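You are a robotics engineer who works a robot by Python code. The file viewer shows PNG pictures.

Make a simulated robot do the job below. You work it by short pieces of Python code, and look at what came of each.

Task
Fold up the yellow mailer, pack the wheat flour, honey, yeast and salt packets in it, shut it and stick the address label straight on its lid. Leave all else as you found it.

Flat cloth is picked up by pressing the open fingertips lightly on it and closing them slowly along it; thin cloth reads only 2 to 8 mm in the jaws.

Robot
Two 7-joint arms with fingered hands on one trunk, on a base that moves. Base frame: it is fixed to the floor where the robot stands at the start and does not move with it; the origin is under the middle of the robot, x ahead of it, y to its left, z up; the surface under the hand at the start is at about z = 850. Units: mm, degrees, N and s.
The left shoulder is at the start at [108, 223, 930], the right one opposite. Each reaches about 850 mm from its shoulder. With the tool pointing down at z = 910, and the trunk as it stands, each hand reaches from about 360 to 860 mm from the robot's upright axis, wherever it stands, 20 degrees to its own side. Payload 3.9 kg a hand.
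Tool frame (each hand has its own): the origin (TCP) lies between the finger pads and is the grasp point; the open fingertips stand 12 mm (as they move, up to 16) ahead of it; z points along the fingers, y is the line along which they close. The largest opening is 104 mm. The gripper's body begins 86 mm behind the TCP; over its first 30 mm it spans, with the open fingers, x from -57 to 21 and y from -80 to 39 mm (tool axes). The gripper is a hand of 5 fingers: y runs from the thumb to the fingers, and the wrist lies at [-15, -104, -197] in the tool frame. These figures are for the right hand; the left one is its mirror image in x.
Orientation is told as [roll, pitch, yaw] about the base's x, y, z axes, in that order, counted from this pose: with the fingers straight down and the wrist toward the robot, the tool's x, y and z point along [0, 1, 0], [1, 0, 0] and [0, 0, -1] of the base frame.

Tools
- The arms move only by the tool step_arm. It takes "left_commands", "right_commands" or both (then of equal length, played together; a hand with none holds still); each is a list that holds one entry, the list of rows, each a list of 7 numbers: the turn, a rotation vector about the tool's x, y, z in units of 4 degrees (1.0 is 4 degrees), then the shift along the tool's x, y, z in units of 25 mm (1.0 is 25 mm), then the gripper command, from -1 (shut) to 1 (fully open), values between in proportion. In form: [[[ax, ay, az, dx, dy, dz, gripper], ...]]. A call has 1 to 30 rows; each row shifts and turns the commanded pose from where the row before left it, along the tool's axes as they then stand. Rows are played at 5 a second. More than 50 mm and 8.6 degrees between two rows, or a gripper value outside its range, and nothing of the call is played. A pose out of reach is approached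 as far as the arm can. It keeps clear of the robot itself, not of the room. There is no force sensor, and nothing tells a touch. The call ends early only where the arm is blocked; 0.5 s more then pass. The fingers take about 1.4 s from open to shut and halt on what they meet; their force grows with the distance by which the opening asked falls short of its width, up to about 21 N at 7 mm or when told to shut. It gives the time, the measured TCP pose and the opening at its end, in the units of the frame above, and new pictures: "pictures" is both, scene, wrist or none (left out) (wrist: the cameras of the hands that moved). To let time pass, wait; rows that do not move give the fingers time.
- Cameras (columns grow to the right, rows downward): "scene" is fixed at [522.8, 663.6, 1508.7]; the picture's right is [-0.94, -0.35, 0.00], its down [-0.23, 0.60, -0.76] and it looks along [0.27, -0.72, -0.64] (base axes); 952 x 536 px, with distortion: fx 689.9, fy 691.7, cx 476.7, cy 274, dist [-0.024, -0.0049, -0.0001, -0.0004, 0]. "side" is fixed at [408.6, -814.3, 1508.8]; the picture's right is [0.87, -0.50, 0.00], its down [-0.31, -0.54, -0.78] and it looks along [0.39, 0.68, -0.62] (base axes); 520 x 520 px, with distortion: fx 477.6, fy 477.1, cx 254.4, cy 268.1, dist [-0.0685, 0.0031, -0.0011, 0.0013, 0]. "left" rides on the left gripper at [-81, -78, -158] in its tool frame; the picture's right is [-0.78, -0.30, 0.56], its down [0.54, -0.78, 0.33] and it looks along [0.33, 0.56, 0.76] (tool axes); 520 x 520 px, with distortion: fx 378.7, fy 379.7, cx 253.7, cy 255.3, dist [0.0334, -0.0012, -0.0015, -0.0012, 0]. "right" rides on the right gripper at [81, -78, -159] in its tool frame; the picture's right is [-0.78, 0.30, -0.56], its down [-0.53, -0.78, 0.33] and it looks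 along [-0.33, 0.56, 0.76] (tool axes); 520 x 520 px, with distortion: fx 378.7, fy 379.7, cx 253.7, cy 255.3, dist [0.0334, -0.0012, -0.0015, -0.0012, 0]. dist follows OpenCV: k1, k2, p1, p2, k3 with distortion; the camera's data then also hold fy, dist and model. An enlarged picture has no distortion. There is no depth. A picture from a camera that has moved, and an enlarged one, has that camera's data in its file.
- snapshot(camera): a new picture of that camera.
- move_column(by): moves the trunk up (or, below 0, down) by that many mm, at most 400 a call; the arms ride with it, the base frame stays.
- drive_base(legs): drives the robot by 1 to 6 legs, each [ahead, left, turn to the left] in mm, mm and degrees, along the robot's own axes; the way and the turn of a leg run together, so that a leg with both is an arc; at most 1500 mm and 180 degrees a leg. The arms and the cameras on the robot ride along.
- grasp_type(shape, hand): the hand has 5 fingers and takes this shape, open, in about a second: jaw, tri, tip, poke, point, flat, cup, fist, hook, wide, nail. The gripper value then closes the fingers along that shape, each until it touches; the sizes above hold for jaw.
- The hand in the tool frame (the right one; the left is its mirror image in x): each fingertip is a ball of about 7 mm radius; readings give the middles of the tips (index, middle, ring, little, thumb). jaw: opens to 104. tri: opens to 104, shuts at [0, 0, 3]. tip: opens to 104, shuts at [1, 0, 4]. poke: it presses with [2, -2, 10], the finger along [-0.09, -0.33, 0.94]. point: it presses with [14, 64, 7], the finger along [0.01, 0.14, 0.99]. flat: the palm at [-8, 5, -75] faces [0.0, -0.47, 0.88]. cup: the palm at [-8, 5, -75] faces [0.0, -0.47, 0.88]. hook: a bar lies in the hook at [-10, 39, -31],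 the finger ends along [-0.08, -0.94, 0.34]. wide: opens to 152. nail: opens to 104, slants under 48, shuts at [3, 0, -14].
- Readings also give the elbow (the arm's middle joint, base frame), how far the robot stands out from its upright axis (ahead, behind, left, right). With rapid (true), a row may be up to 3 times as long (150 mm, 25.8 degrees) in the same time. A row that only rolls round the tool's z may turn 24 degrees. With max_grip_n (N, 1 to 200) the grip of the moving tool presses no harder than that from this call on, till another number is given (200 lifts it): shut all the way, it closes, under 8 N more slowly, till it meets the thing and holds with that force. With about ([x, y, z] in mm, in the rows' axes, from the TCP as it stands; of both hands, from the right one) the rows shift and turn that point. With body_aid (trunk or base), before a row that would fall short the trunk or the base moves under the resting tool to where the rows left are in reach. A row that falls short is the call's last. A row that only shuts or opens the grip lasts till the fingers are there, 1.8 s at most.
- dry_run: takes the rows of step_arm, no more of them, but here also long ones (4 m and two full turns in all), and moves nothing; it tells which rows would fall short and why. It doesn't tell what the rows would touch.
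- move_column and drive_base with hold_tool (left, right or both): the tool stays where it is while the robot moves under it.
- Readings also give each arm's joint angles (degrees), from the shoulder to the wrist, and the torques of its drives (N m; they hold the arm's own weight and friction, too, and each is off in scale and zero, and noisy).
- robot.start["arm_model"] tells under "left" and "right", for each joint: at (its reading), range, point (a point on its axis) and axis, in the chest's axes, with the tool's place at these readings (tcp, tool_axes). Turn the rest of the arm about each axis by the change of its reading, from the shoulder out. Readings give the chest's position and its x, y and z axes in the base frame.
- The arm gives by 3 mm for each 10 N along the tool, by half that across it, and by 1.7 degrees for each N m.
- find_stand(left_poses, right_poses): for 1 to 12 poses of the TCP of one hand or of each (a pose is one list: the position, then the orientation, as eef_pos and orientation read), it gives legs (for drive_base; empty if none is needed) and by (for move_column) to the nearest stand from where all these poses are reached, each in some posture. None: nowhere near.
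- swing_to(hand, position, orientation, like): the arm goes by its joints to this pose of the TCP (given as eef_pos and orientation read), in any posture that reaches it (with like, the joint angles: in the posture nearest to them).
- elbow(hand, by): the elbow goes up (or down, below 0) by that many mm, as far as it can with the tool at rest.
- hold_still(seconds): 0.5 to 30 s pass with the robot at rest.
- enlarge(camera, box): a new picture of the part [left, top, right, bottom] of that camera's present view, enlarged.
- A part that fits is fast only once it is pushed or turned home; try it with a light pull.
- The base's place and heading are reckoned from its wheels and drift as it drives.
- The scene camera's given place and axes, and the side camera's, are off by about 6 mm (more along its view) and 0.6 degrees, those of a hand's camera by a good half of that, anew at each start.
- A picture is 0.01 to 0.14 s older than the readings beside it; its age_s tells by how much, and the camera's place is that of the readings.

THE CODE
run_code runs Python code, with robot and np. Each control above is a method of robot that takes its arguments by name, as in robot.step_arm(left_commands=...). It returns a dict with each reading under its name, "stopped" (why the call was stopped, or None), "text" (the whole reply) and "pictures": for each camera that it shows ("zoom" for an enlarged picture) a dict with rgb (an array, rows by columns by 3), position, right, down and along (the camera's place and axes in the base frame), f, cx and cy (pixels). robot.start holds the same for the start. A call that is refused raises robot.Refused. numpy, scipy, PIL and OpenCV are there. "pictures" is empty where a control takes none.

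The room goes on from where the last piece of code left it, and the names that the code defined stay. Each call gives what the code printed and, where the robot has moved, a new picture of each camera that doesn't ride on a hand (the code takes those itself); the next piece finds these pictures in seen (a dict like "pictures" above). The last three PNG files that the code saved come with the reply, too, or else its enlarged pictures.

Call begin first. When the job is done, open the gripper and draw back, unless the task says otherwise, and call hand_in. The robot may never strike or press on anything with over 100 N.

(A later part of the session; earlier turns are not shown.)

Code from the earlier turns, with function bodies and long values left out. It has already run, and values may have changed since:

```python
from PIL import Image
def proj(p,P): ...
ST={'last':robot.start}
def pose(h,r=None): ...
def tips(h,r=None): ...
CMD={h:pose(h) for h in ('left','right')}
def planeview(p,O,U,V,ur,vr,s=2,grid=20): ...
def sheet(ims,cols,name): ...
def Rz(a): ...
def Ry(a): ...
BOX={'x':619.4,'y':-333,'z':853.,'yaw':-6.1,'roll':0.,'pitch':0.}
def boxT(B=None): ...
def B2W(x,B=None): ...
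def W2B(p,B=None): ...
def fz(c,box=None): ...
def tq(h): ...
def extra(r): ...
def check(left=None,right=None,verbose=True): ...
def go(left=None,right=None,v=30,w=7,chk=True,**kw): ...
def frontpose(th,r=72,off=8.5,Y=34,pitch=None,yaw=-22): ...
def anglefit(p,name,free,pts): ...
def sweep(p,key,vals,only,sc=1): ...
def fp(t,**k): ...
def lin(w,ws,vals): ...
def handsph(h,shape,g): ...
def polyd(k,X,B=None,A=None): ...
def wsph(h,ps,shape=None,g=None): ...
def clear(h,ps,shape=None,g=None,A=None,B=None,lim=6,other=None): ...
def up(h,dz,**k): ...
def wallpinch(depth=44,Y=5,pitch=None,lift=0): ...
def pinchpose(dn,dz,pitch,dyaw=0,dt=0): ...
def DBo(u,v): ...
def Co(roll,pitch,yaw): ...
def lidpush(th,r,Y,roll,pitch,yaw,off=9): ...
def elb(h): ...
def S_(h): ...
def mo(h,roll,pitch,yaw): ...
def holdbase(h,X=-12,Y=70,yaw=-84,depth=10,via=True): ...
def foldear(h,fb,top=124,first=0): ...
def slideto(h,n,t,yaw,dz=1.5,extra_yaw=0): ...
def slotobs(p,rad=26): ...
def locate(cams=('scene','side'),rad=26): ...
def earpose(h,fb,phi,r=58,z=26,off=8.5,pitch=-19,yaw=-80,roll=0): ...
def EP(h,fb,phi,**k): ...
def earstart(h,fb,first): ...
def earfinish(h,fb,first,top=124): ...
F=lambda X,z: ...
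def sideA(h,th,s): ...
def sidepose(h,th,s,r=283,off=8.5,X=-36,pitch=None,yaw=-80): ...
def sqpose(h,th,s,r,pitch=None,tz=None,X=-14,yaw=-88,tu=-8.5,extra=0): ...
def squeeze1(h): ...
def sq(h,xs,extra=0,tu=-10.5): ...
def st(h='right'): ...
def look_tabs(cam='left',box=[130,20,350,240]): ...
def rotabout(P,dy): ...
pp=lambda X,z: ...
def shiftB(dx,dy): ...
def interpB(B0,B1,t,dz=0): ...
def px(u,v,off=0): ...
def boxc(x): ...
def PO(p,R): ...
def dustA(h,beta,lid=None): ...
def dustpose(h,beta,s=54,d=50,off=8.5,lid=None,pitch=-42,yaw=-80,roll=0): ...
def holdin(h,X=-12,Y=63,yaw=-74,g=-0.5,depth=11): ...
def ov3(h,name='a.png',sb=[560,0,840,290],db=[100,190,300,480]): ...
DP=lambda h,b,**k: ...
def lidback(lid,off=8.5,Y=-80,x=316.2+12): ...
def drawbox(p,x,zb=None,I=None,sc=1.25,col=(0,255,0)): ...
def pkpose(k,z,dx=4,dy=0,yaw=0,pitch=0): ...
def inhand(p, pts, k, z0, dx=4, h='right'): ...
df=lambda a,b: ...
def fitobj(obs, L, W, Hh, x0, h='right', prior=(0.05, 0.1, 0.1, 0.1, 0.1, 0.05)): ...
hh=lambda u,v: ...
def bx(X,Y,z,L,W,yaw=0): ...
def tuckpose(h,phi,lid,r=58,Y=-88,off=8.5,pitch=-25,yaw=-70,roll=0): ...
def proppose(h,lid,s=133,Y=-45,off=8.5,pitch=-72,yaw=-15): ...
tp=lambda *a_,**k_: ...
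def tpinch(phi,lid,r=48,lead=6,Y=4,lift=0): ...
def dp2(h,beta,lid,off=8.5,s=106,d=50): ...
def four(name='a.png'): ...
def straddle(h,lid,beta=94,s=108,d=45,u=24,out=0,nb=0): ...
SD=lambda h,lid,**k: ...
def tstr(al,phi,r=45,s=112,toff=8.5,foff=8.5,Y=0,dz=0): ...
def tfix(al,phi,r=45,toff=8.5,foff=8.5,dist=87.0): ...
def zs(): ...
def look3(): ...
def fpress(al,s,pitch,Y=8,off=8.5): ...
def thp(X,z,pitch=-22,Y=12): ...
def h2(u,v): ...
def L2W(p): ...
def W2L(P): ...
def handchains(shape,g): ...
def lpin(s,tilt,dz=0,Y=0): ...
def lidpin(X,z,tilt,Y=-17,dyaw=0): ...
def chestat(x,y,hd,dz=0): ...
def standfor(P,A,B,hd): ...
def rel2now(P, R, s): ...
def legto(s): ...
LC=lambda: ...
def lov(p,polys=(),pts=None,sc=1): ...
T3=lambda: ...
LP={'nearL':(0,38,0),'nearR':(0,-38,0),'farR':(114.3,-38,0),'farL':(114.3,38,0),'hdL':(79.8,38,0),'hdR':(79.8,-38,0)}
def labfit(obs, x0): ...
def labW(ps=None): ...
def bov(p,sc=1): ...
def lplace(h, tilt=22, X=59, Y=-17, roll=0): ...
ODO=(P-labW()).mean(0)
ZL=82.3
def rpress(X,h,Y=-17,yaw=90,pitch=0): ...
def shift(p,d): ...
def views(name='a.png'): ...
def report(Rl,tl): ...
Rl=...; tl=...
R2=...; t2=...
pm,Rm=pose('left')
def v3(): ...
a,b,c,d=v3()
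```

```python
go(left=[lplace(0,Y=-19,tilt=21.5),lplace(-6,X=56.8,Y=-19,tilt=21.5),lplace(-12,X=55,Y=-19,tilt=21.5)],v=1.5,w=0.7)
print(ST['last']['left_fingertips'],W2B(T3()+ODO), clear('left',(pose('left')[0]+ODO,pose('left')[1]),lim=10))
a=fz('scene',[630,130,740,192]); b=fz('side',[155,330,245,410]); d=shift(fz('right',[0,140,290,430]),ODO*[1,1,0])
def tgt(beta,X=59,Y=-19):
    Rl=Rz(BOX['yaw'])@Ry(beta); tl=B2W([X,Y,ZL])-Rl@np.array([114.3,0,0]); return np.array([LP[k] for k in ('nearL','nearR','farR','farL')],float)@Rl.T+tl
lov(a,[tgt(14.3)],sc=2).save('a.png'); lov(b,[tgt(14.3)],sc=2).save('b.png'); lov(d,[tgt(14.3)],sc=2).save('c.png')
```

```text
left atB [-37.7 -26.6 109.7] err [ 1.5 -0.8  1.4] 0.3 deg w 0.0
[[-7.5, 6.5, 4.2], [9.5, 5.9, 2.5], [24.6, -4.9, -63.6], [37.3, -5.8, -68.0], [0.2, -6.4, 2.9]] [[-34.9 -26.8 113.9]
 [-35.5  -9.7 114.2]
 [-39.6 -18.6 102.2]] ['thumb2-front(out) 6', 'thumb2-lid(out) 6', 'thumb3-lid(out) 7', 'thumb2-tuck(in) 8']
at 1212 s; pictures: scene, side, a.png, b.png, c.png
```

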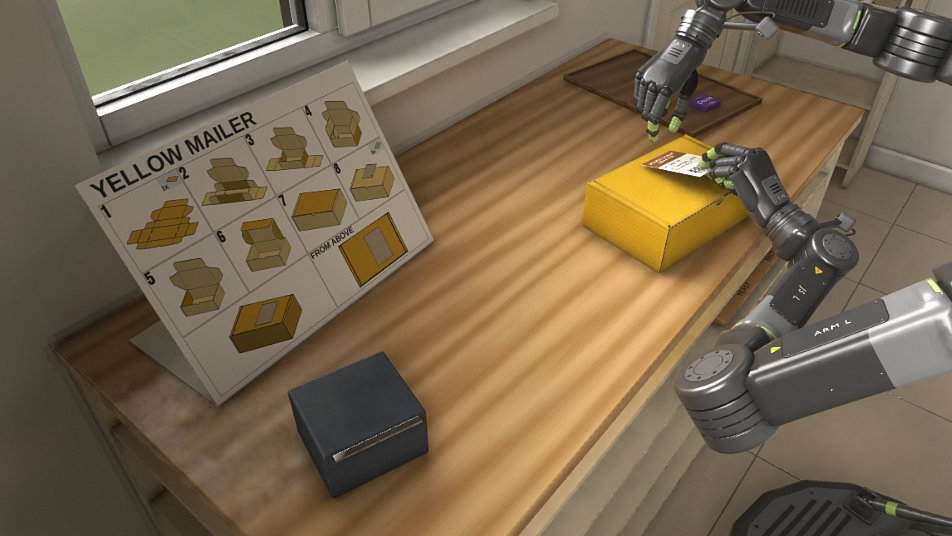

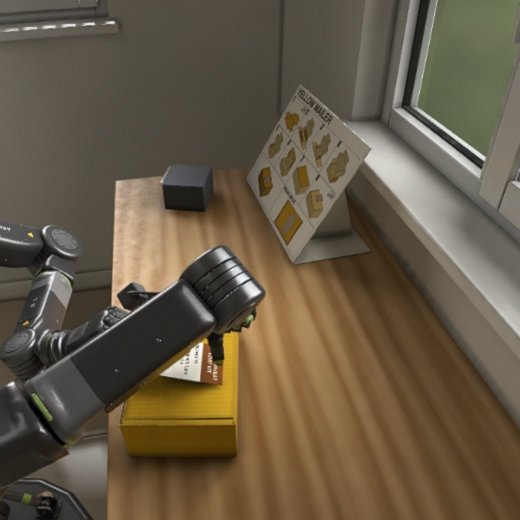

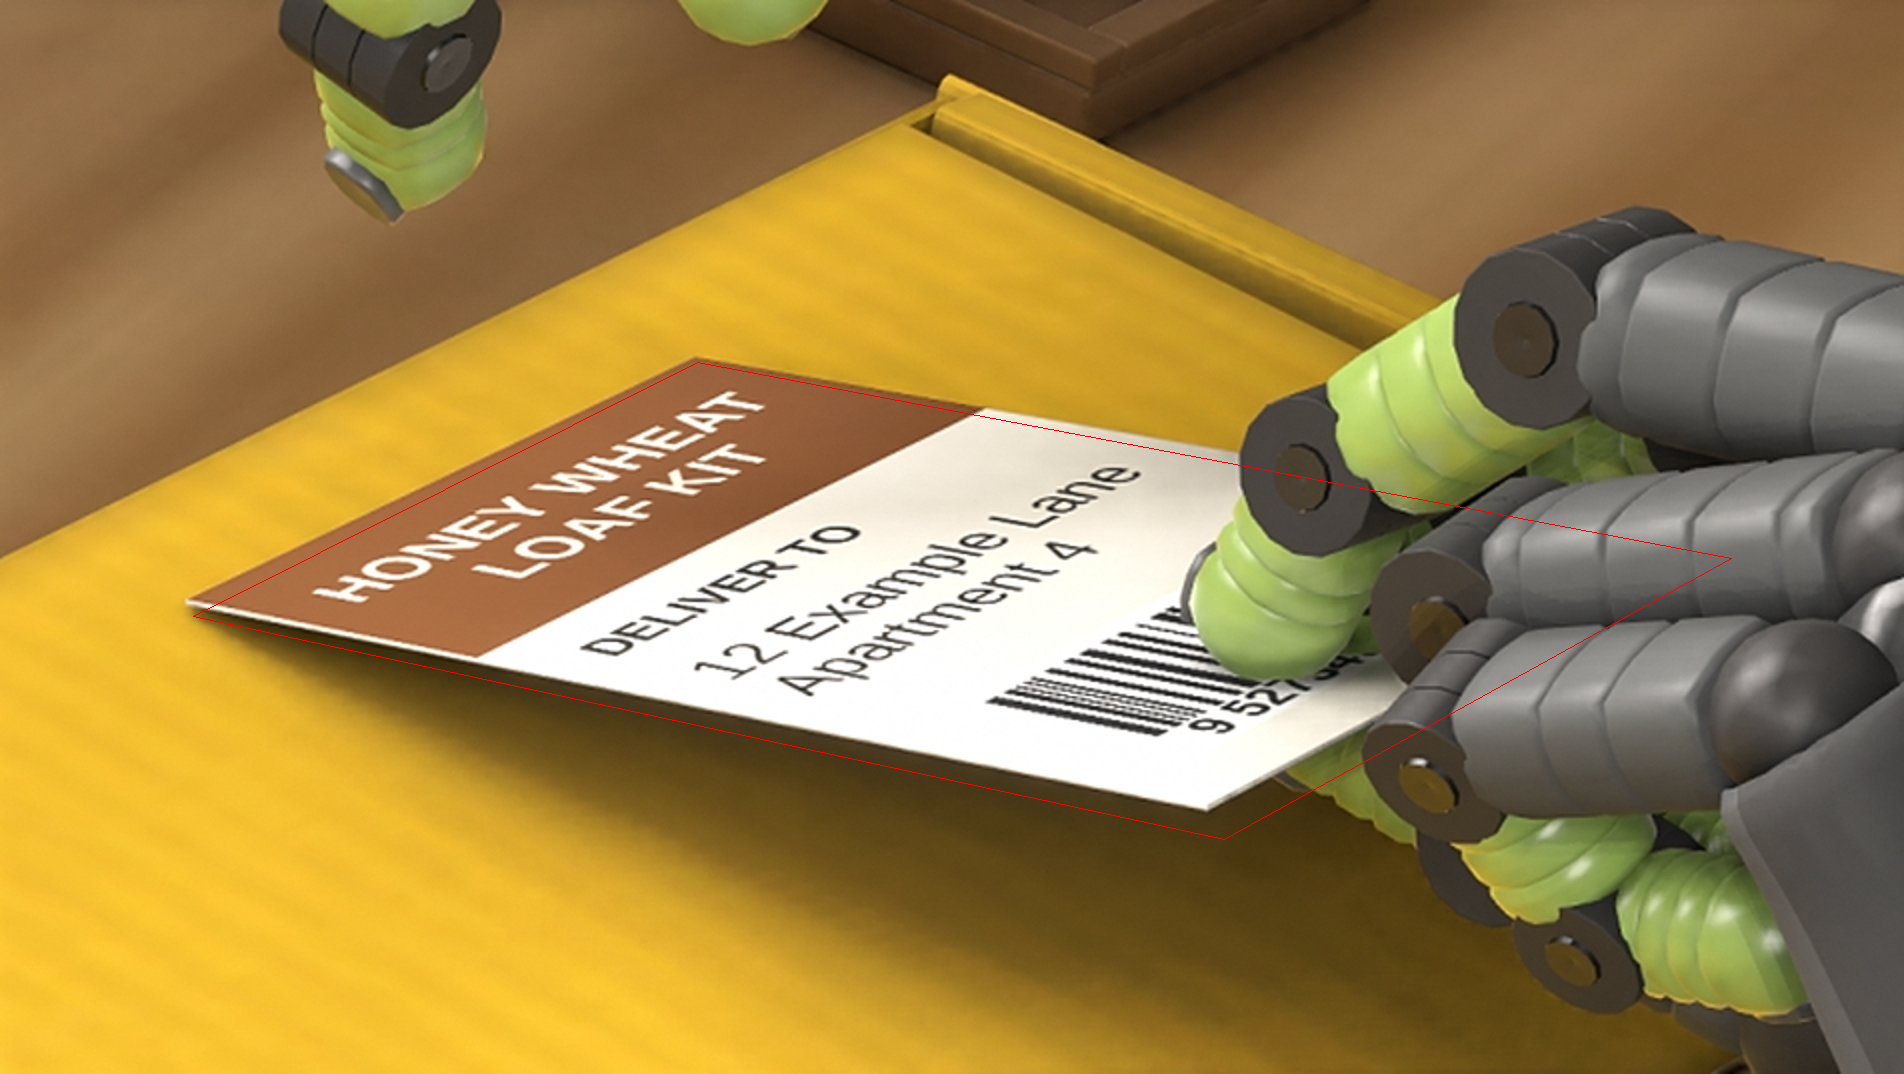

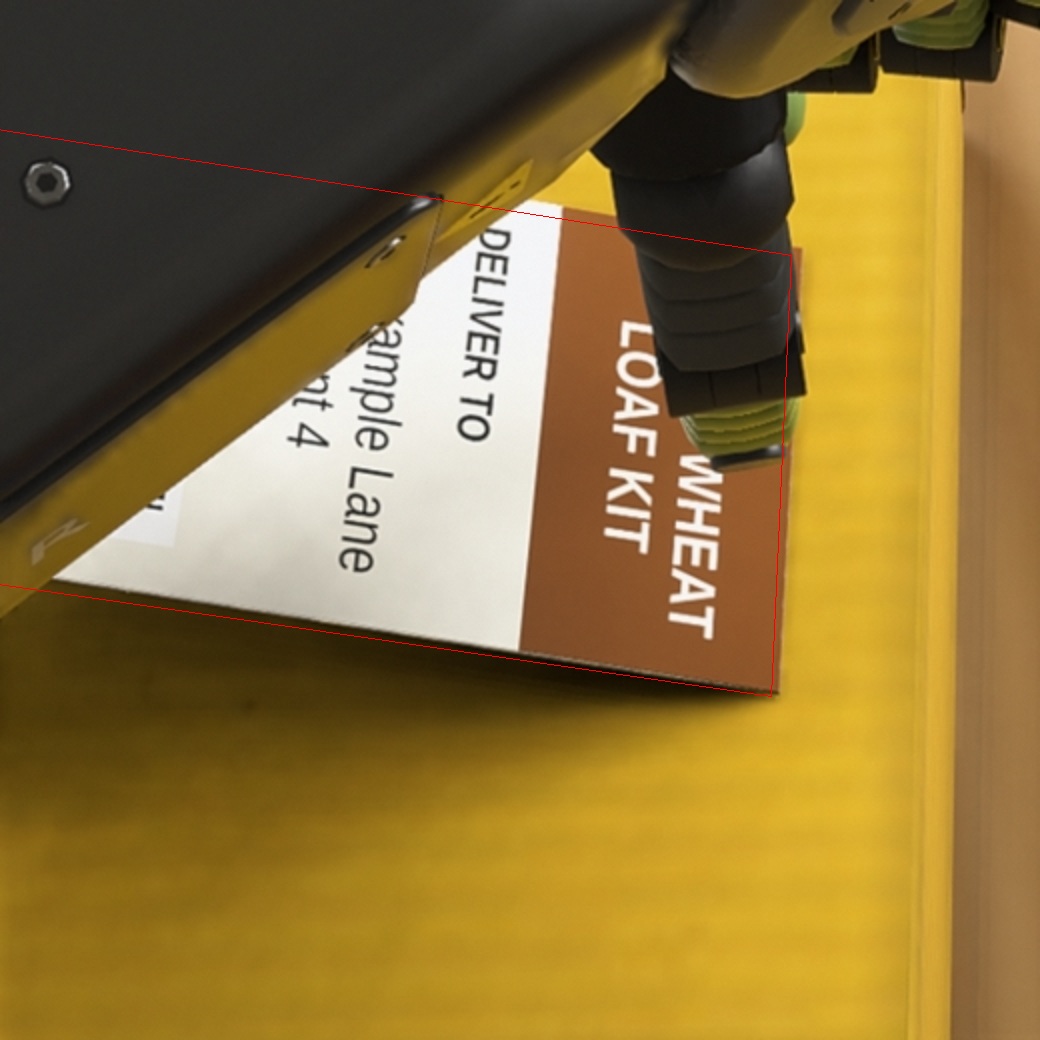

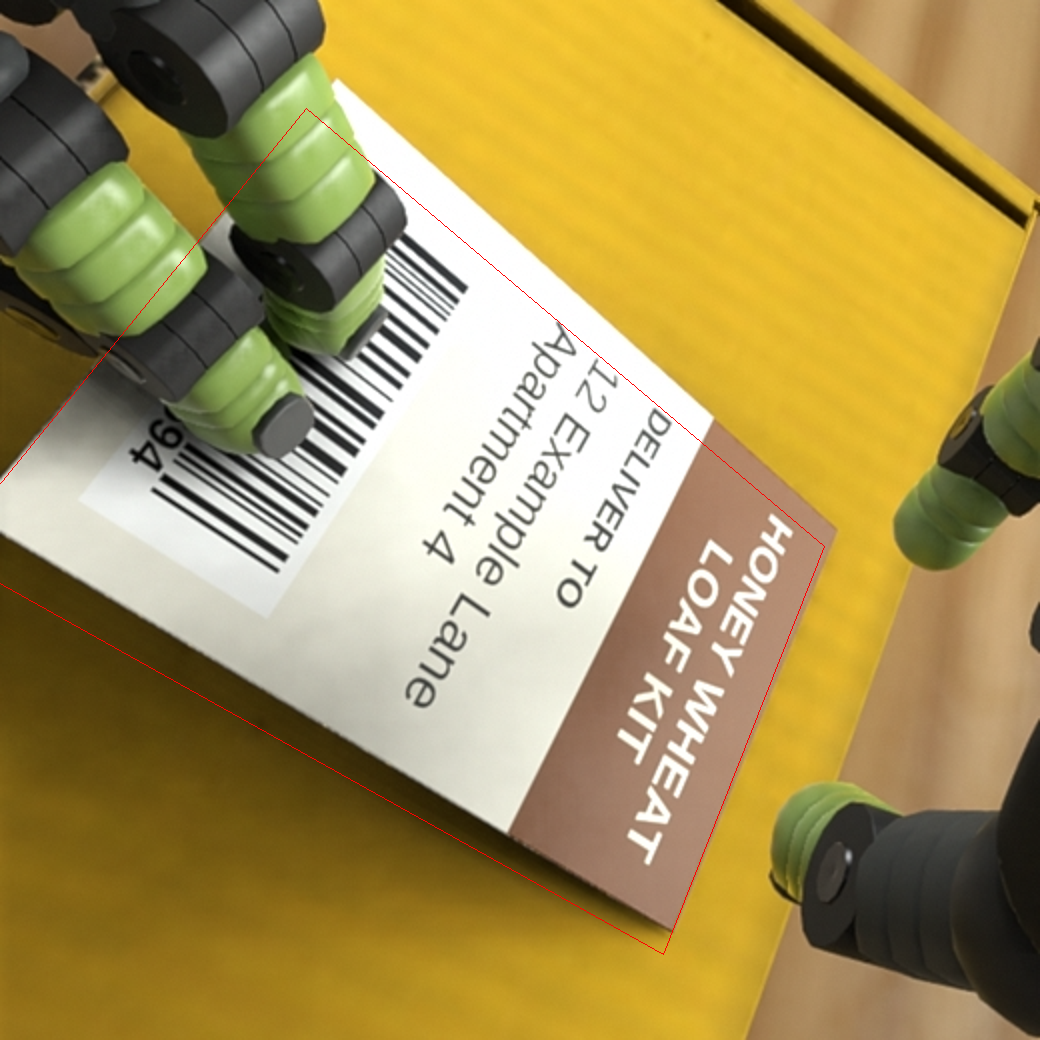

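```python
Rl,tl=labfit([(a,'farL',h2(186,601)),(a,'farR',h2(697,356)),(a,'nearL',h2(1208,807)),(a,'hdL',h2(478,657)),(a,'hdR',h2(984,408)),(b,'farR',h2(779,692)),(b,'hdR',h2(519,651)),(b,'hdL',h2(564,207)),(b,'farL',h2(803,248))],[*labW()[:2].mean(0),0,15,-28.7]); P=report(Rl,tl)
R2,t2=labfit([(d,'farL',h2(837,529)),(d,'farR',h2(672,932)),(d,'nearL',h2(338,79)),(d,'hdL',h2(715,418)),(d,'hdR',h2(509,833))],[*labW()[:2].mean(0),0,15,-28.7]); P2=report(R2,t2)
print(W2B(P2)-W2B(P))
print(W2B(tips('right')[[0,4]]+ODO*[1,1,0]))
```

```text
fit [ 511.9 -322.2  966.2    0.6   15.1  -29.4] res [-1.2 -1.1 -2.5 -0.6 -0.1 -0.3 -1.4  0.5  0.7 -0.7 -0.8  1.2 -2.   0.9 -2.3  0.4 -1.   0.8]
[[-49.8  19.6 113.2]
 [-50.6 -56.4 112.5]
 [ 59.8 -57.1  82.7]
 [ 60.5  18.8  83.5]]
far edge yaw -0.55  long yaw -0.40
fit [ 513.1 -319.2  968.2    1.1   15.9  -29.2] res [ 0.2  0.2  0.4 -0.4  0.2 -0.1 -0.4 -0.  -0.4  0.4]
[[-50.3  22.9 115.6]
 [-50.9 -53.1 114.2]
 [ 58.9 -53.5  82.8]
 [ 59.6  22.5  84.2]]
far edge yaw -0.50  long yaw -0.21
[[-0.5  3.2  2.4]
 [-0.4  3.2  1.7]
 [-0.8  3.6  0.1]
 [-0.9  3.6  0.7]]
[[ 55.3   4.5 129. ]
 [ 56.  -45.4 130.8]]
at 1212 s; pictures: none, as the robot has not moved
```

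```python
RT=lambda: W2B(tips('right')[[0,4]]+ODO*[1,1,0])
go(right=rpress(49,10,Y=-17,pitch=-2.5),v=5,w=1); print(RT(),tq('right'))
go(right=rpress(49,4.5,Y=-17,pitch=-2.5),v=1.5,w=1); print(RT(),tq('right'))
go(right=rpress(49,2,Y=-17,pitch=-2.5),v=1,w=1,tol=20); print(RT(),tq('right'))
def v4():
    a=fz('scene',[630,130,740,192]); b=fz('side',[155,330,245,410]); d=shift(fz('right',[100,160,360,420]),ODO*[1,1,0]); c=shift(fz('left',[190,230,420,420]),ODO*[1,1,0])
    sheet([lov(x,[P]) for x in (a,b,c,d)],2,'a.png'); return a,b,c,d
a,b,c,d=v4()
```

```text
right atB [ 50.2 -26.6 103.6] err [-1.5 -1.6  0.7] 0.3 deg w 35.9
[[ 46.7   6.1 100.2]
 [ 47.8 -43.9 100. ]] [19.5  0.   3.9  1.1  0.4  0.4  0. ]
right atB [ 50.9 -25.6  99.7] err [-0.9 -0.6  2.3] 0.2 deg w 35.8
[[ 47.4   7.1  96.3]
 [ 48.4 -42.8  96.1]] [16.9  0.   2.9  0.9  0.1  0.2  0. ]
right atB [ 50.8 -26.6  98.2] err [-0.9 -1.6  3.3] 0.3 deg w 37.2
[[ 47.4   6.1  94.8]
 [ 48.4 -43.9  94.6]] [15.4 -0.8  1.9  0.2 -0.2  0.1 -0.2]
at 1216 s; pictures: scene, side, a.png
```

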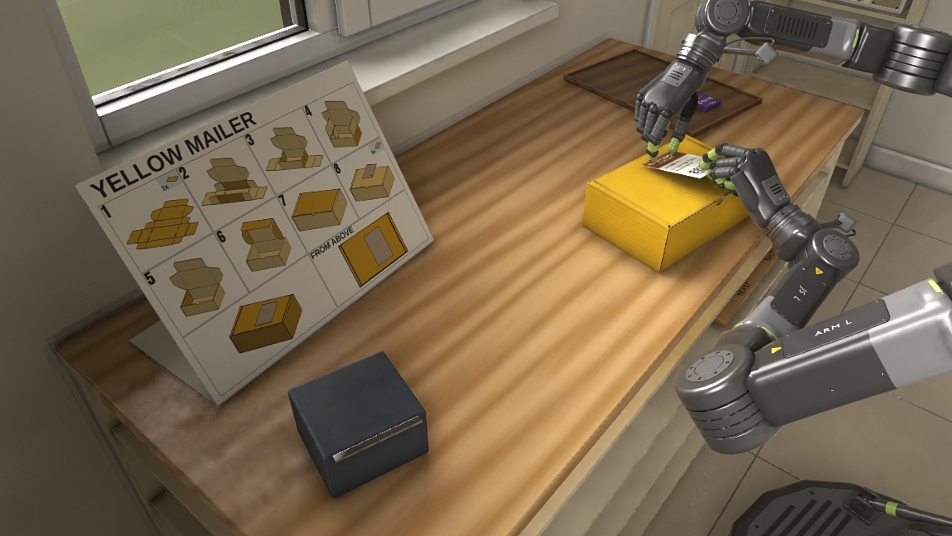

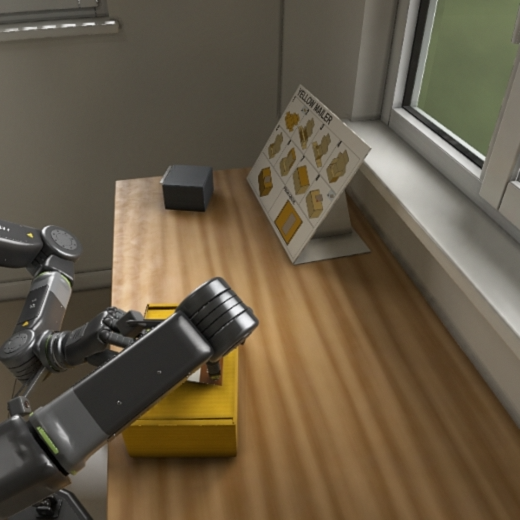

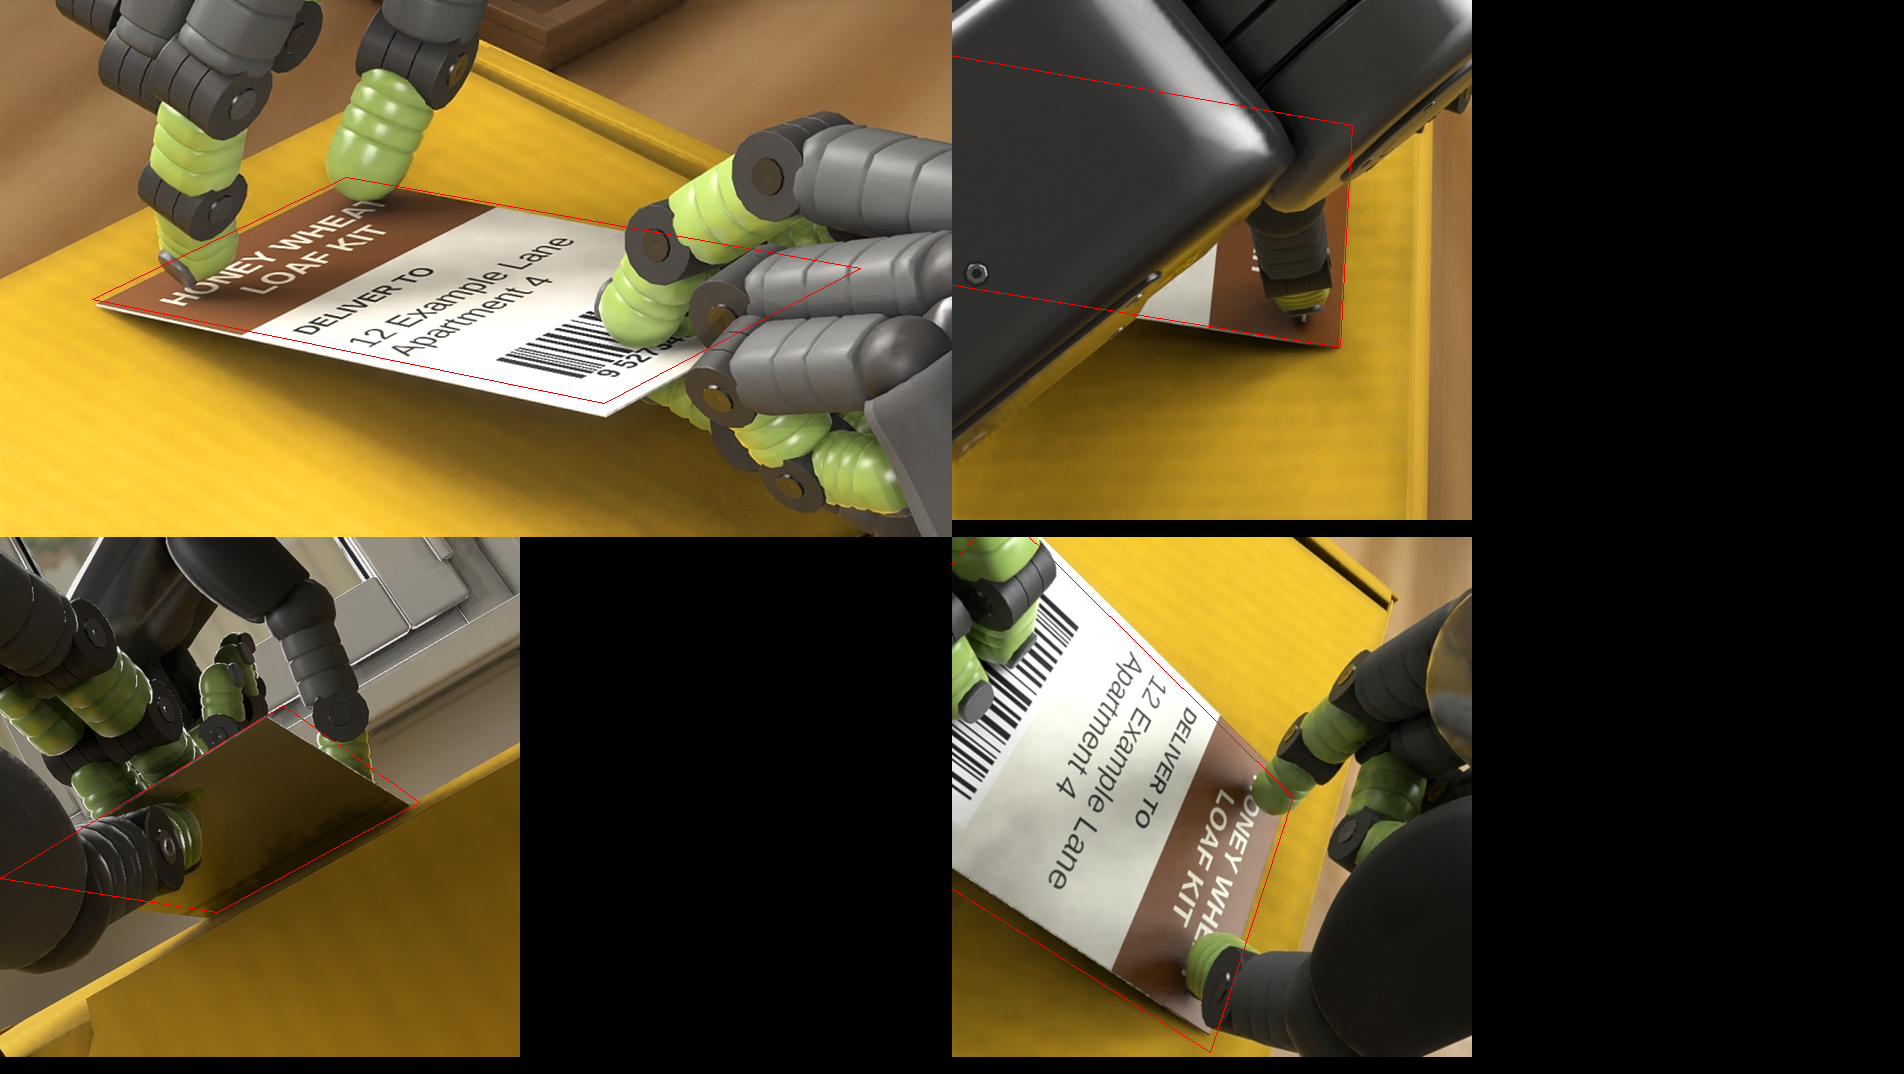

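```python
pL,RL=CMD['left']; bx_=boxT()[0][:,0]
go(left=(pL+[0,0,1.5],RL,-0.84),v=1,max_grip_n=200,tol=20); print(ST['last']['left_fingertips'],W2B(T3()+ODO))
a0=fz('scene',[630,130,740,192])
go(left=(pL+[0,0,1.5]-bx_*12,RL),v=2,tol=20)
a1=fz('scene',[630,130,740,192]); print(RT(),tq('right'))
go(left=(pL+[0,0,2]-bx_*32,RL),right=rpress(49,0.3,Y=-17,pitch=-2.5),v=2,tol=20)
a2=fz('scene',[630,130,740,192]); print(RT(),tq('right')); d=shift(fz('right',[60,130,360,430]),ODO*[1,1,0])
sheet([lov(a0,[P]),lov(a1,[P]),lov(a2,[tgt(-1,X=60)]),lov(d,[tgt(-1,X=60)])],2,'a.png')
```

```text
left atB [-38.9 -26.7 110.2] err [ 0.3 -0.9  0.4] 0.4 deg w 8.5
[[-8.2, 8.9, 3.8], [9.1, 10.5, 4.6], [24.6, -4.9, -63.6], [37.3, -5.8, -68.0], [0.1, -13.3, 3.0]] [[-35.8 -27.7 116.8]
 [-33.4 -10.5 118.4]
 [-42.9 -18.5  96.2]]
left atB [-50.7 -26.1 110.9] err [ 0.5 -0.2  1.1] 0.4 deg w 5.9
[[ 46.9   7.5  95.2]
 [ 48.  -42.4  95.2]] [16.5  0.2  2.4  0.5  0.   0.1 -0.1]
left atB [-69.5 -25.9 111.1] err [ 1.7 -0.   0.8] 0.3 deg w 8.4
right atB [ 50.9 -26.4  94.5] err [-0.8 -1.5  1.3] 0.5 deg w 37.8
[[ 47.4   6.2  91. ]
 [ 48.3 -45.7  91.4]] [17.5 -0.   3.1  0.9  0.1  0.5 -0.1]
at 1221 s; pictures: scene, side, a.png
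```

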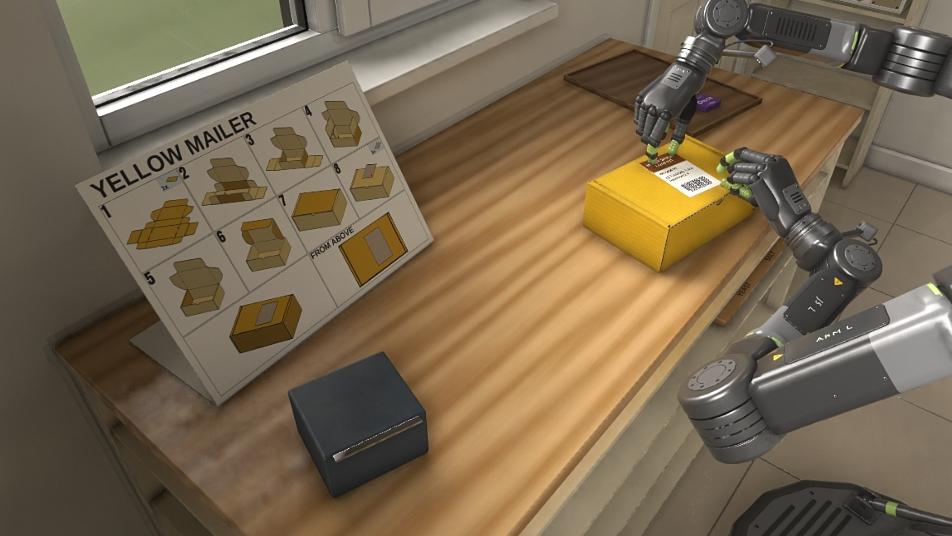

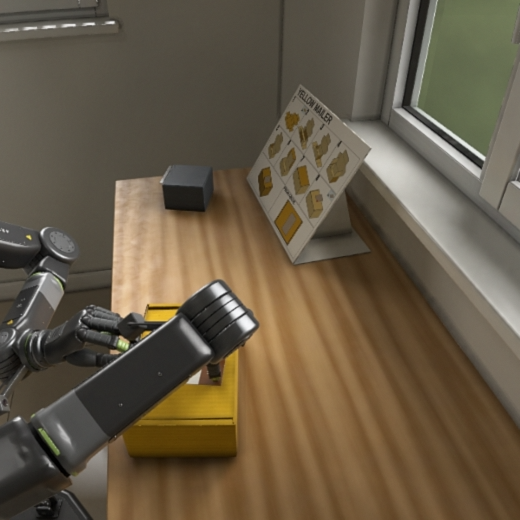

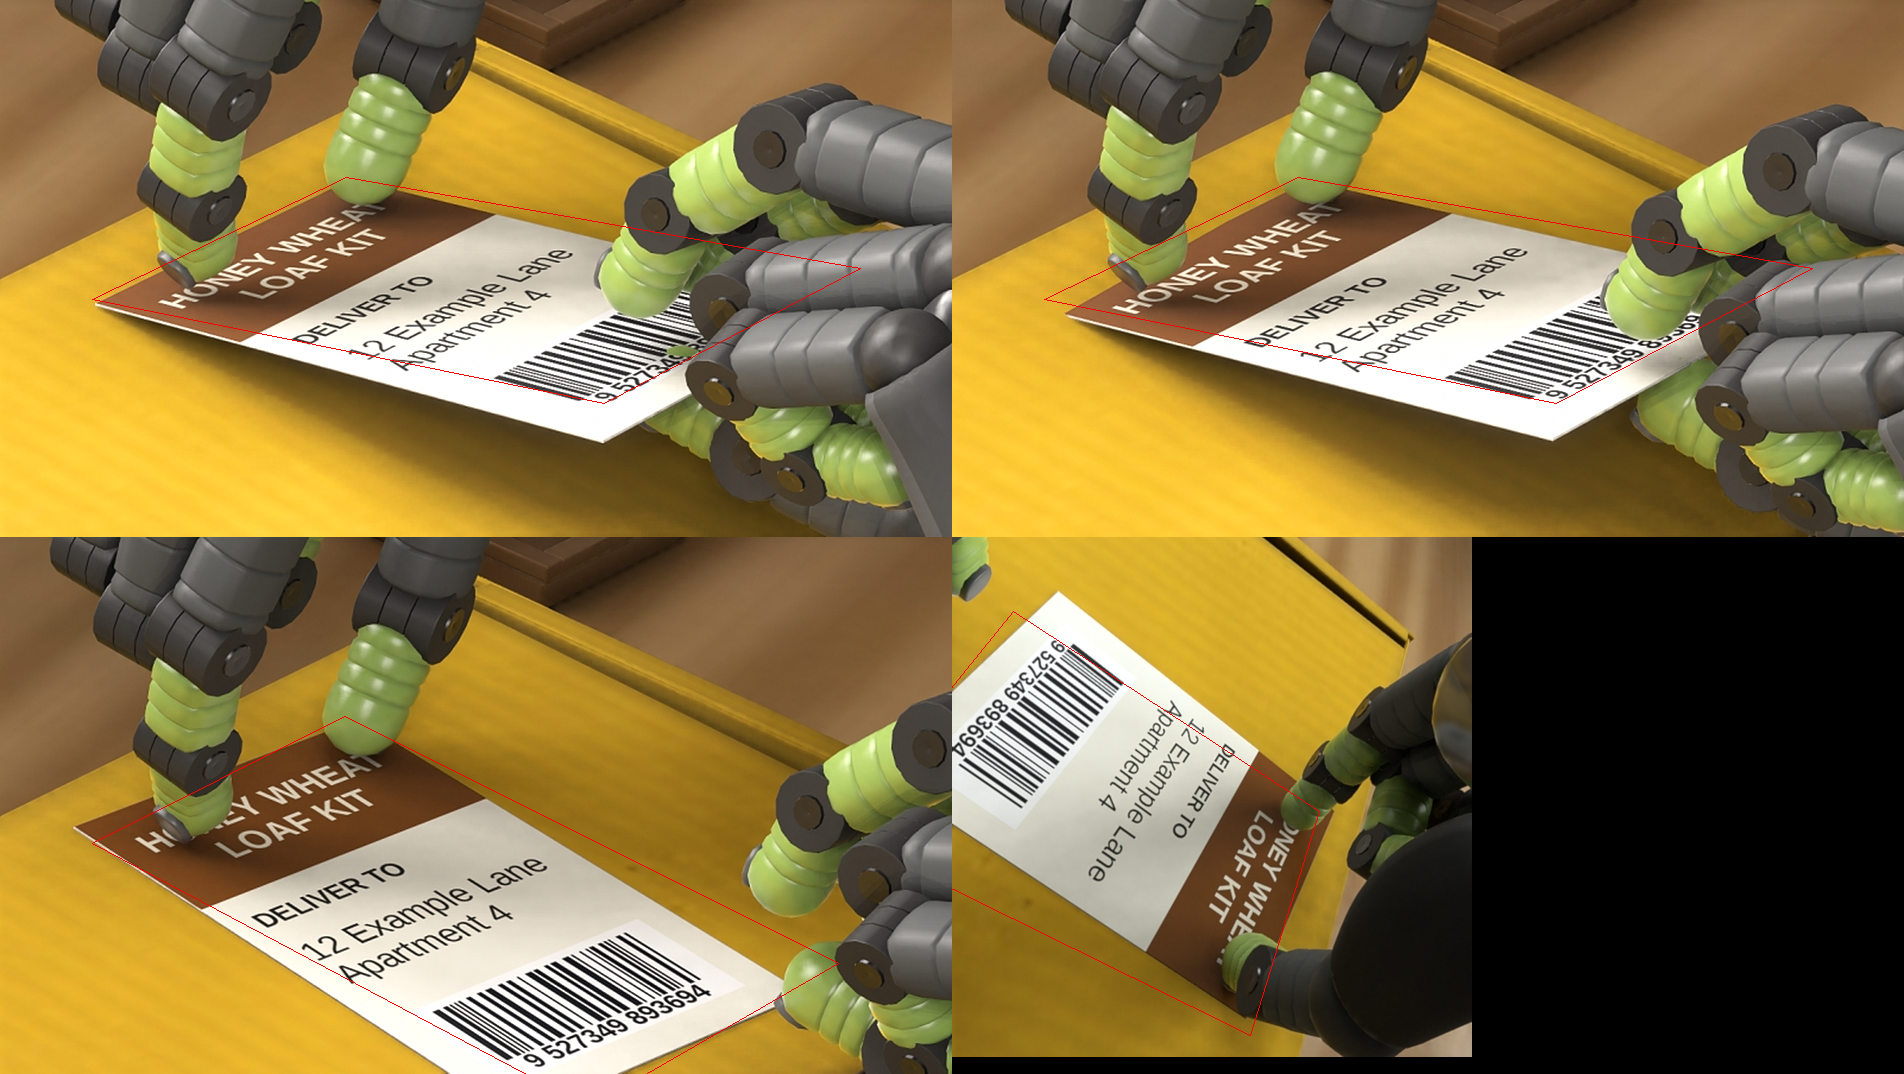

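```python
go(right=rpress(49,14,Y=-17,pitch=-2.5),left=(pL+[0,0,12]-bx_*45,RL),v=5)
go(right=rpress(75,60,Y=-17,pitch=-2.5),left=(pL+[0,0,40]-bx_*70,RL),v=15)
a=fz('scene',[578,128,778,240]); d=shift(fz('right'),ODO*[1,1,0])
def lidview(p,z=81.5,s=4):
    Rb,tb=boxT(); return planeview(p,B2W([0,0,z]),-Rb[:,1],-Rb[:,0],(-135,135),(-95,95),s=s,grid=20)
lidview(a).save('a.png'); lidview(d).save('b.png'); Image.fromarray(a['rgb']).resize((1904,1074),Image.BICUBIC).save('c.png')
```

```text
left atB [-84.4 -26.1 120.9] err [-0.2 -0.2  0.6] 0.3 deg w 8.4
right atB [ 51.9 -24.3 107.5] err [0.2 0.7 0.6] 0.1 deg w 37.1
left atB [-107.7  -25.4  148.6] err [1.5 0.5 0.3] 0.3 deg w 8.4
right atB [ 76.3 -24.7 153.1] err [-1.4  0.2  0.2] 0.1 deg w 37.1
at 1224 s; pictures: scene, side, a.png, b.png, c.png
```

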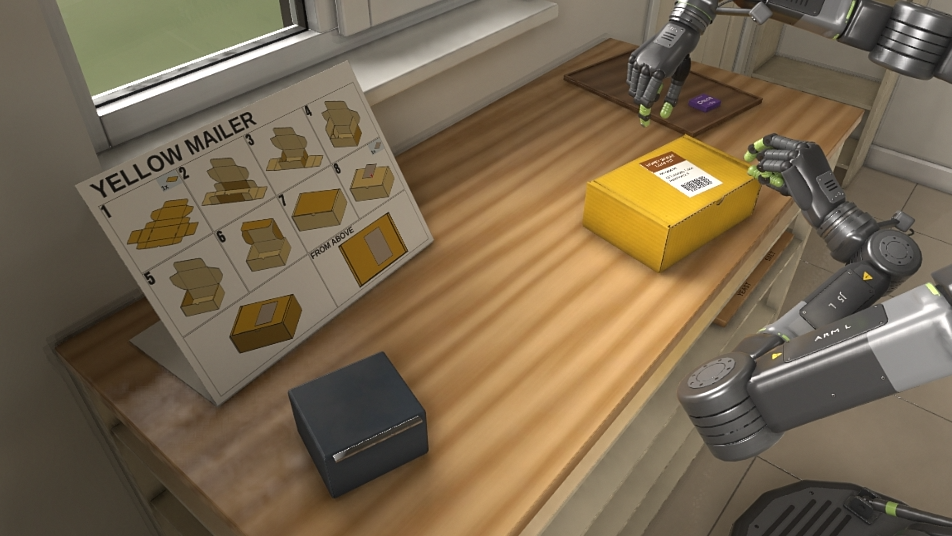

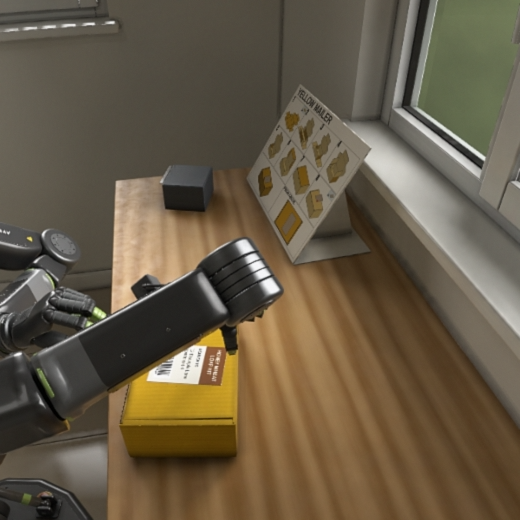

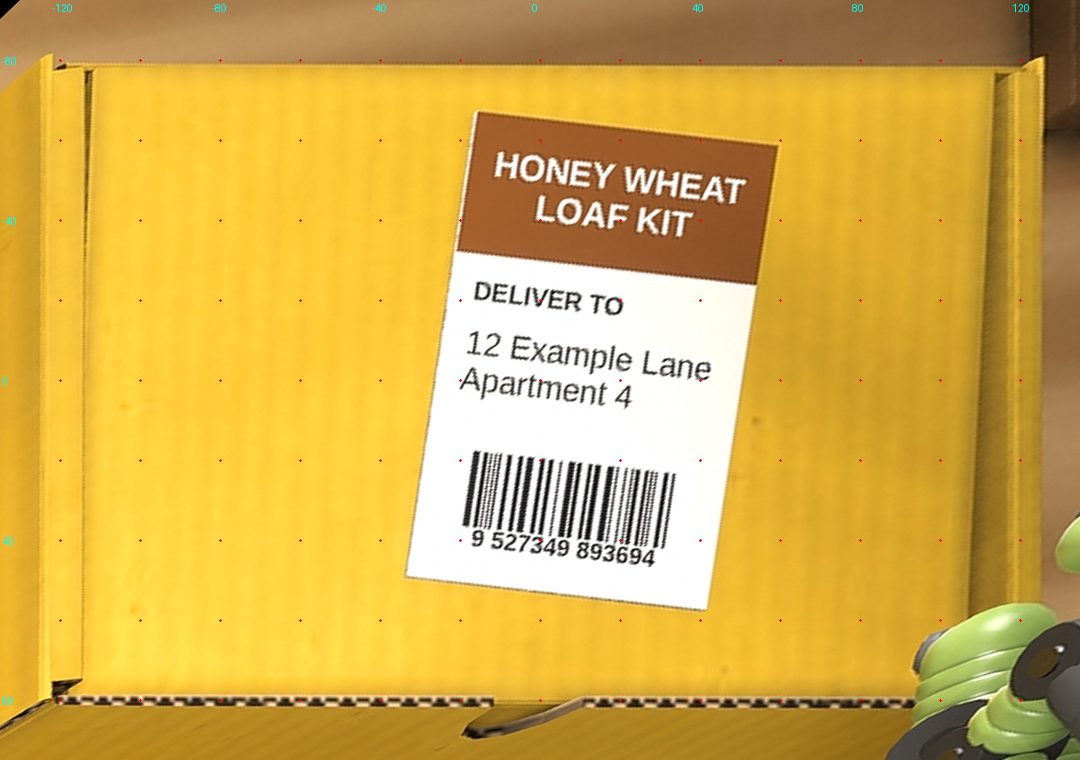

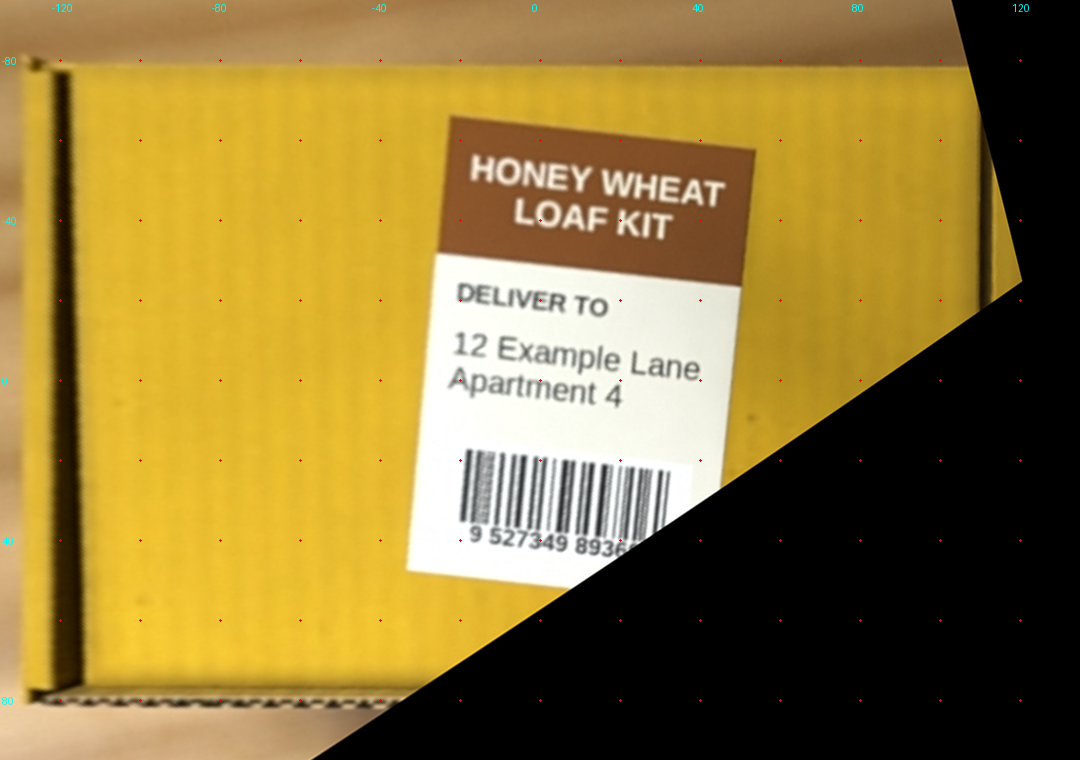

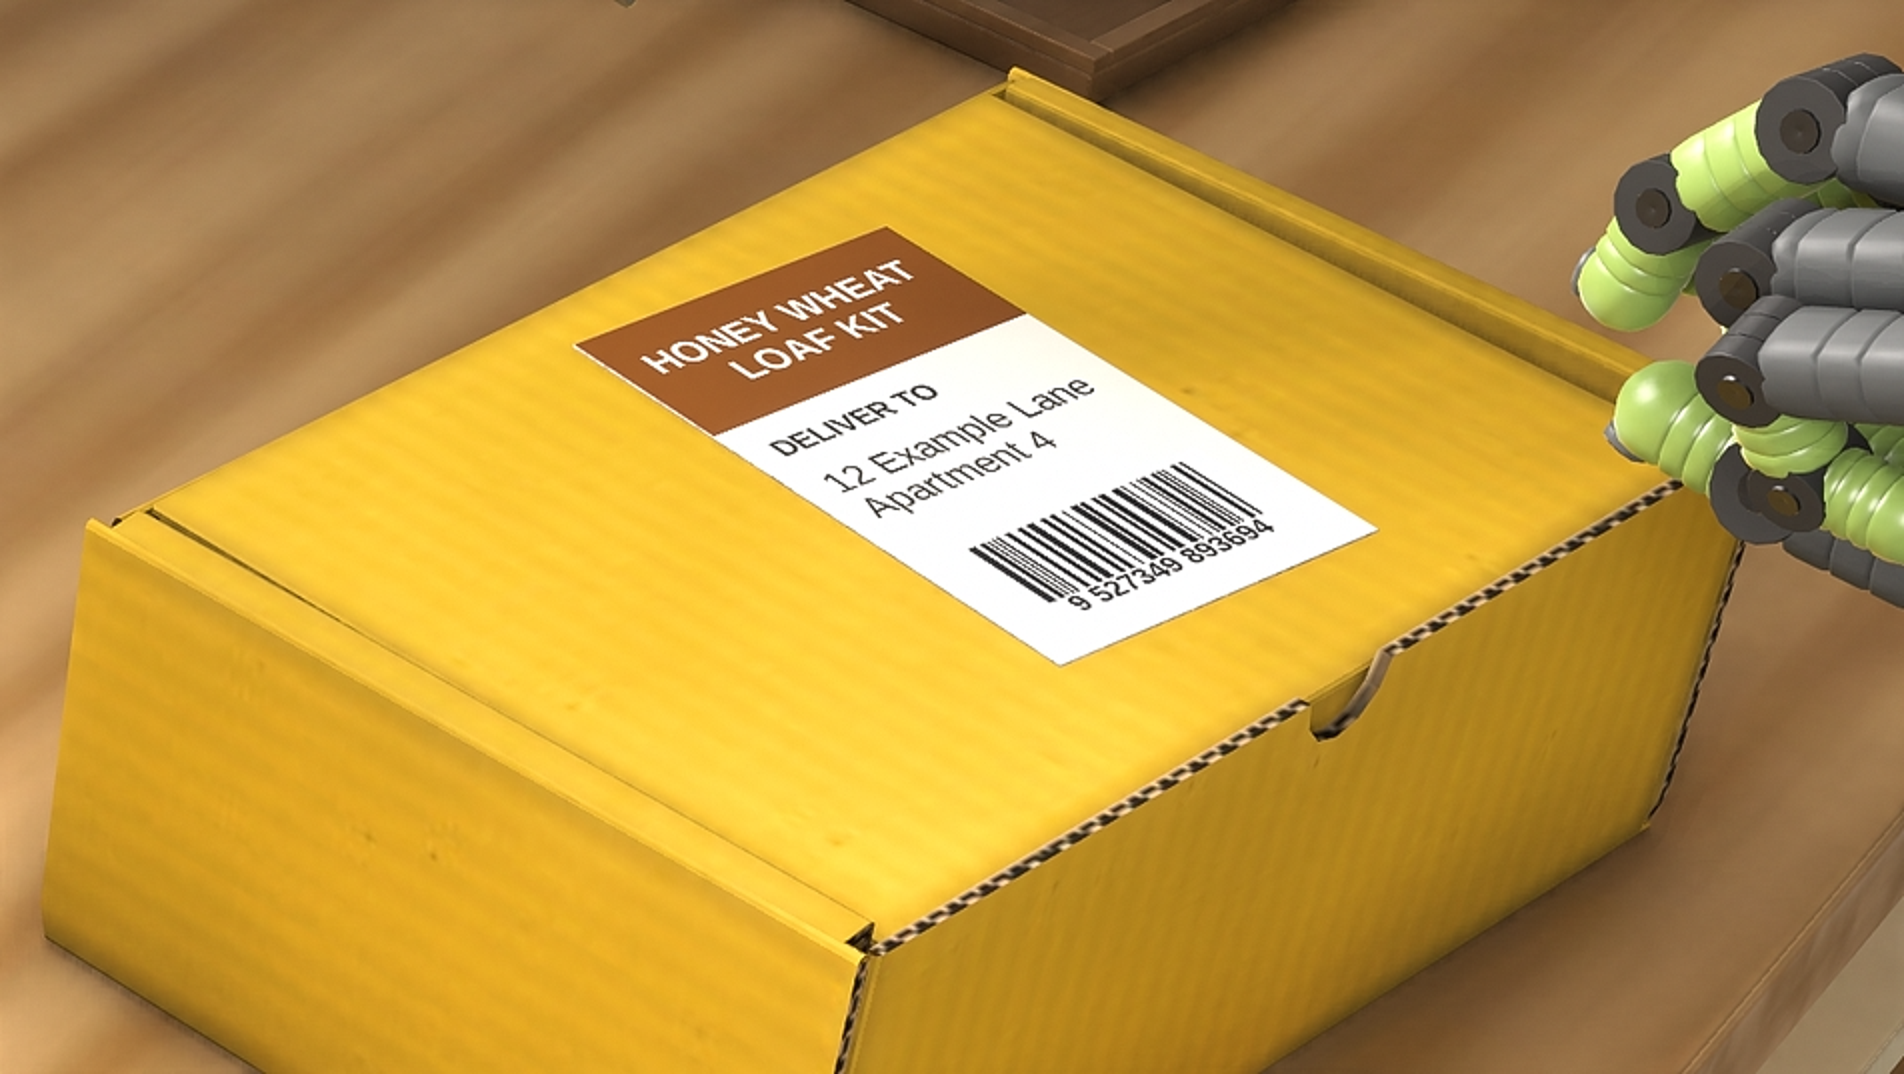

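```python
ims=[]
for X,Y in [(66,18),(58,-57),(-48,31),(-56,-44)]:
    u,v=proj(fz('scene'),B2W([X,Y,81])[None])[0]
    ims.append(Image.fromarray(fz('scene',[u-24,v-13.5,u+24,v+13.5])['rgb']))
sheet(ims,2,'a.png')
c=fz('left'); d=fz('right'); sheet([Image.fromarray(x['rgb']) for x in (c,d)],2,'b.png')
```

```text
at 1224 s; pictures: a.png, b.png
```

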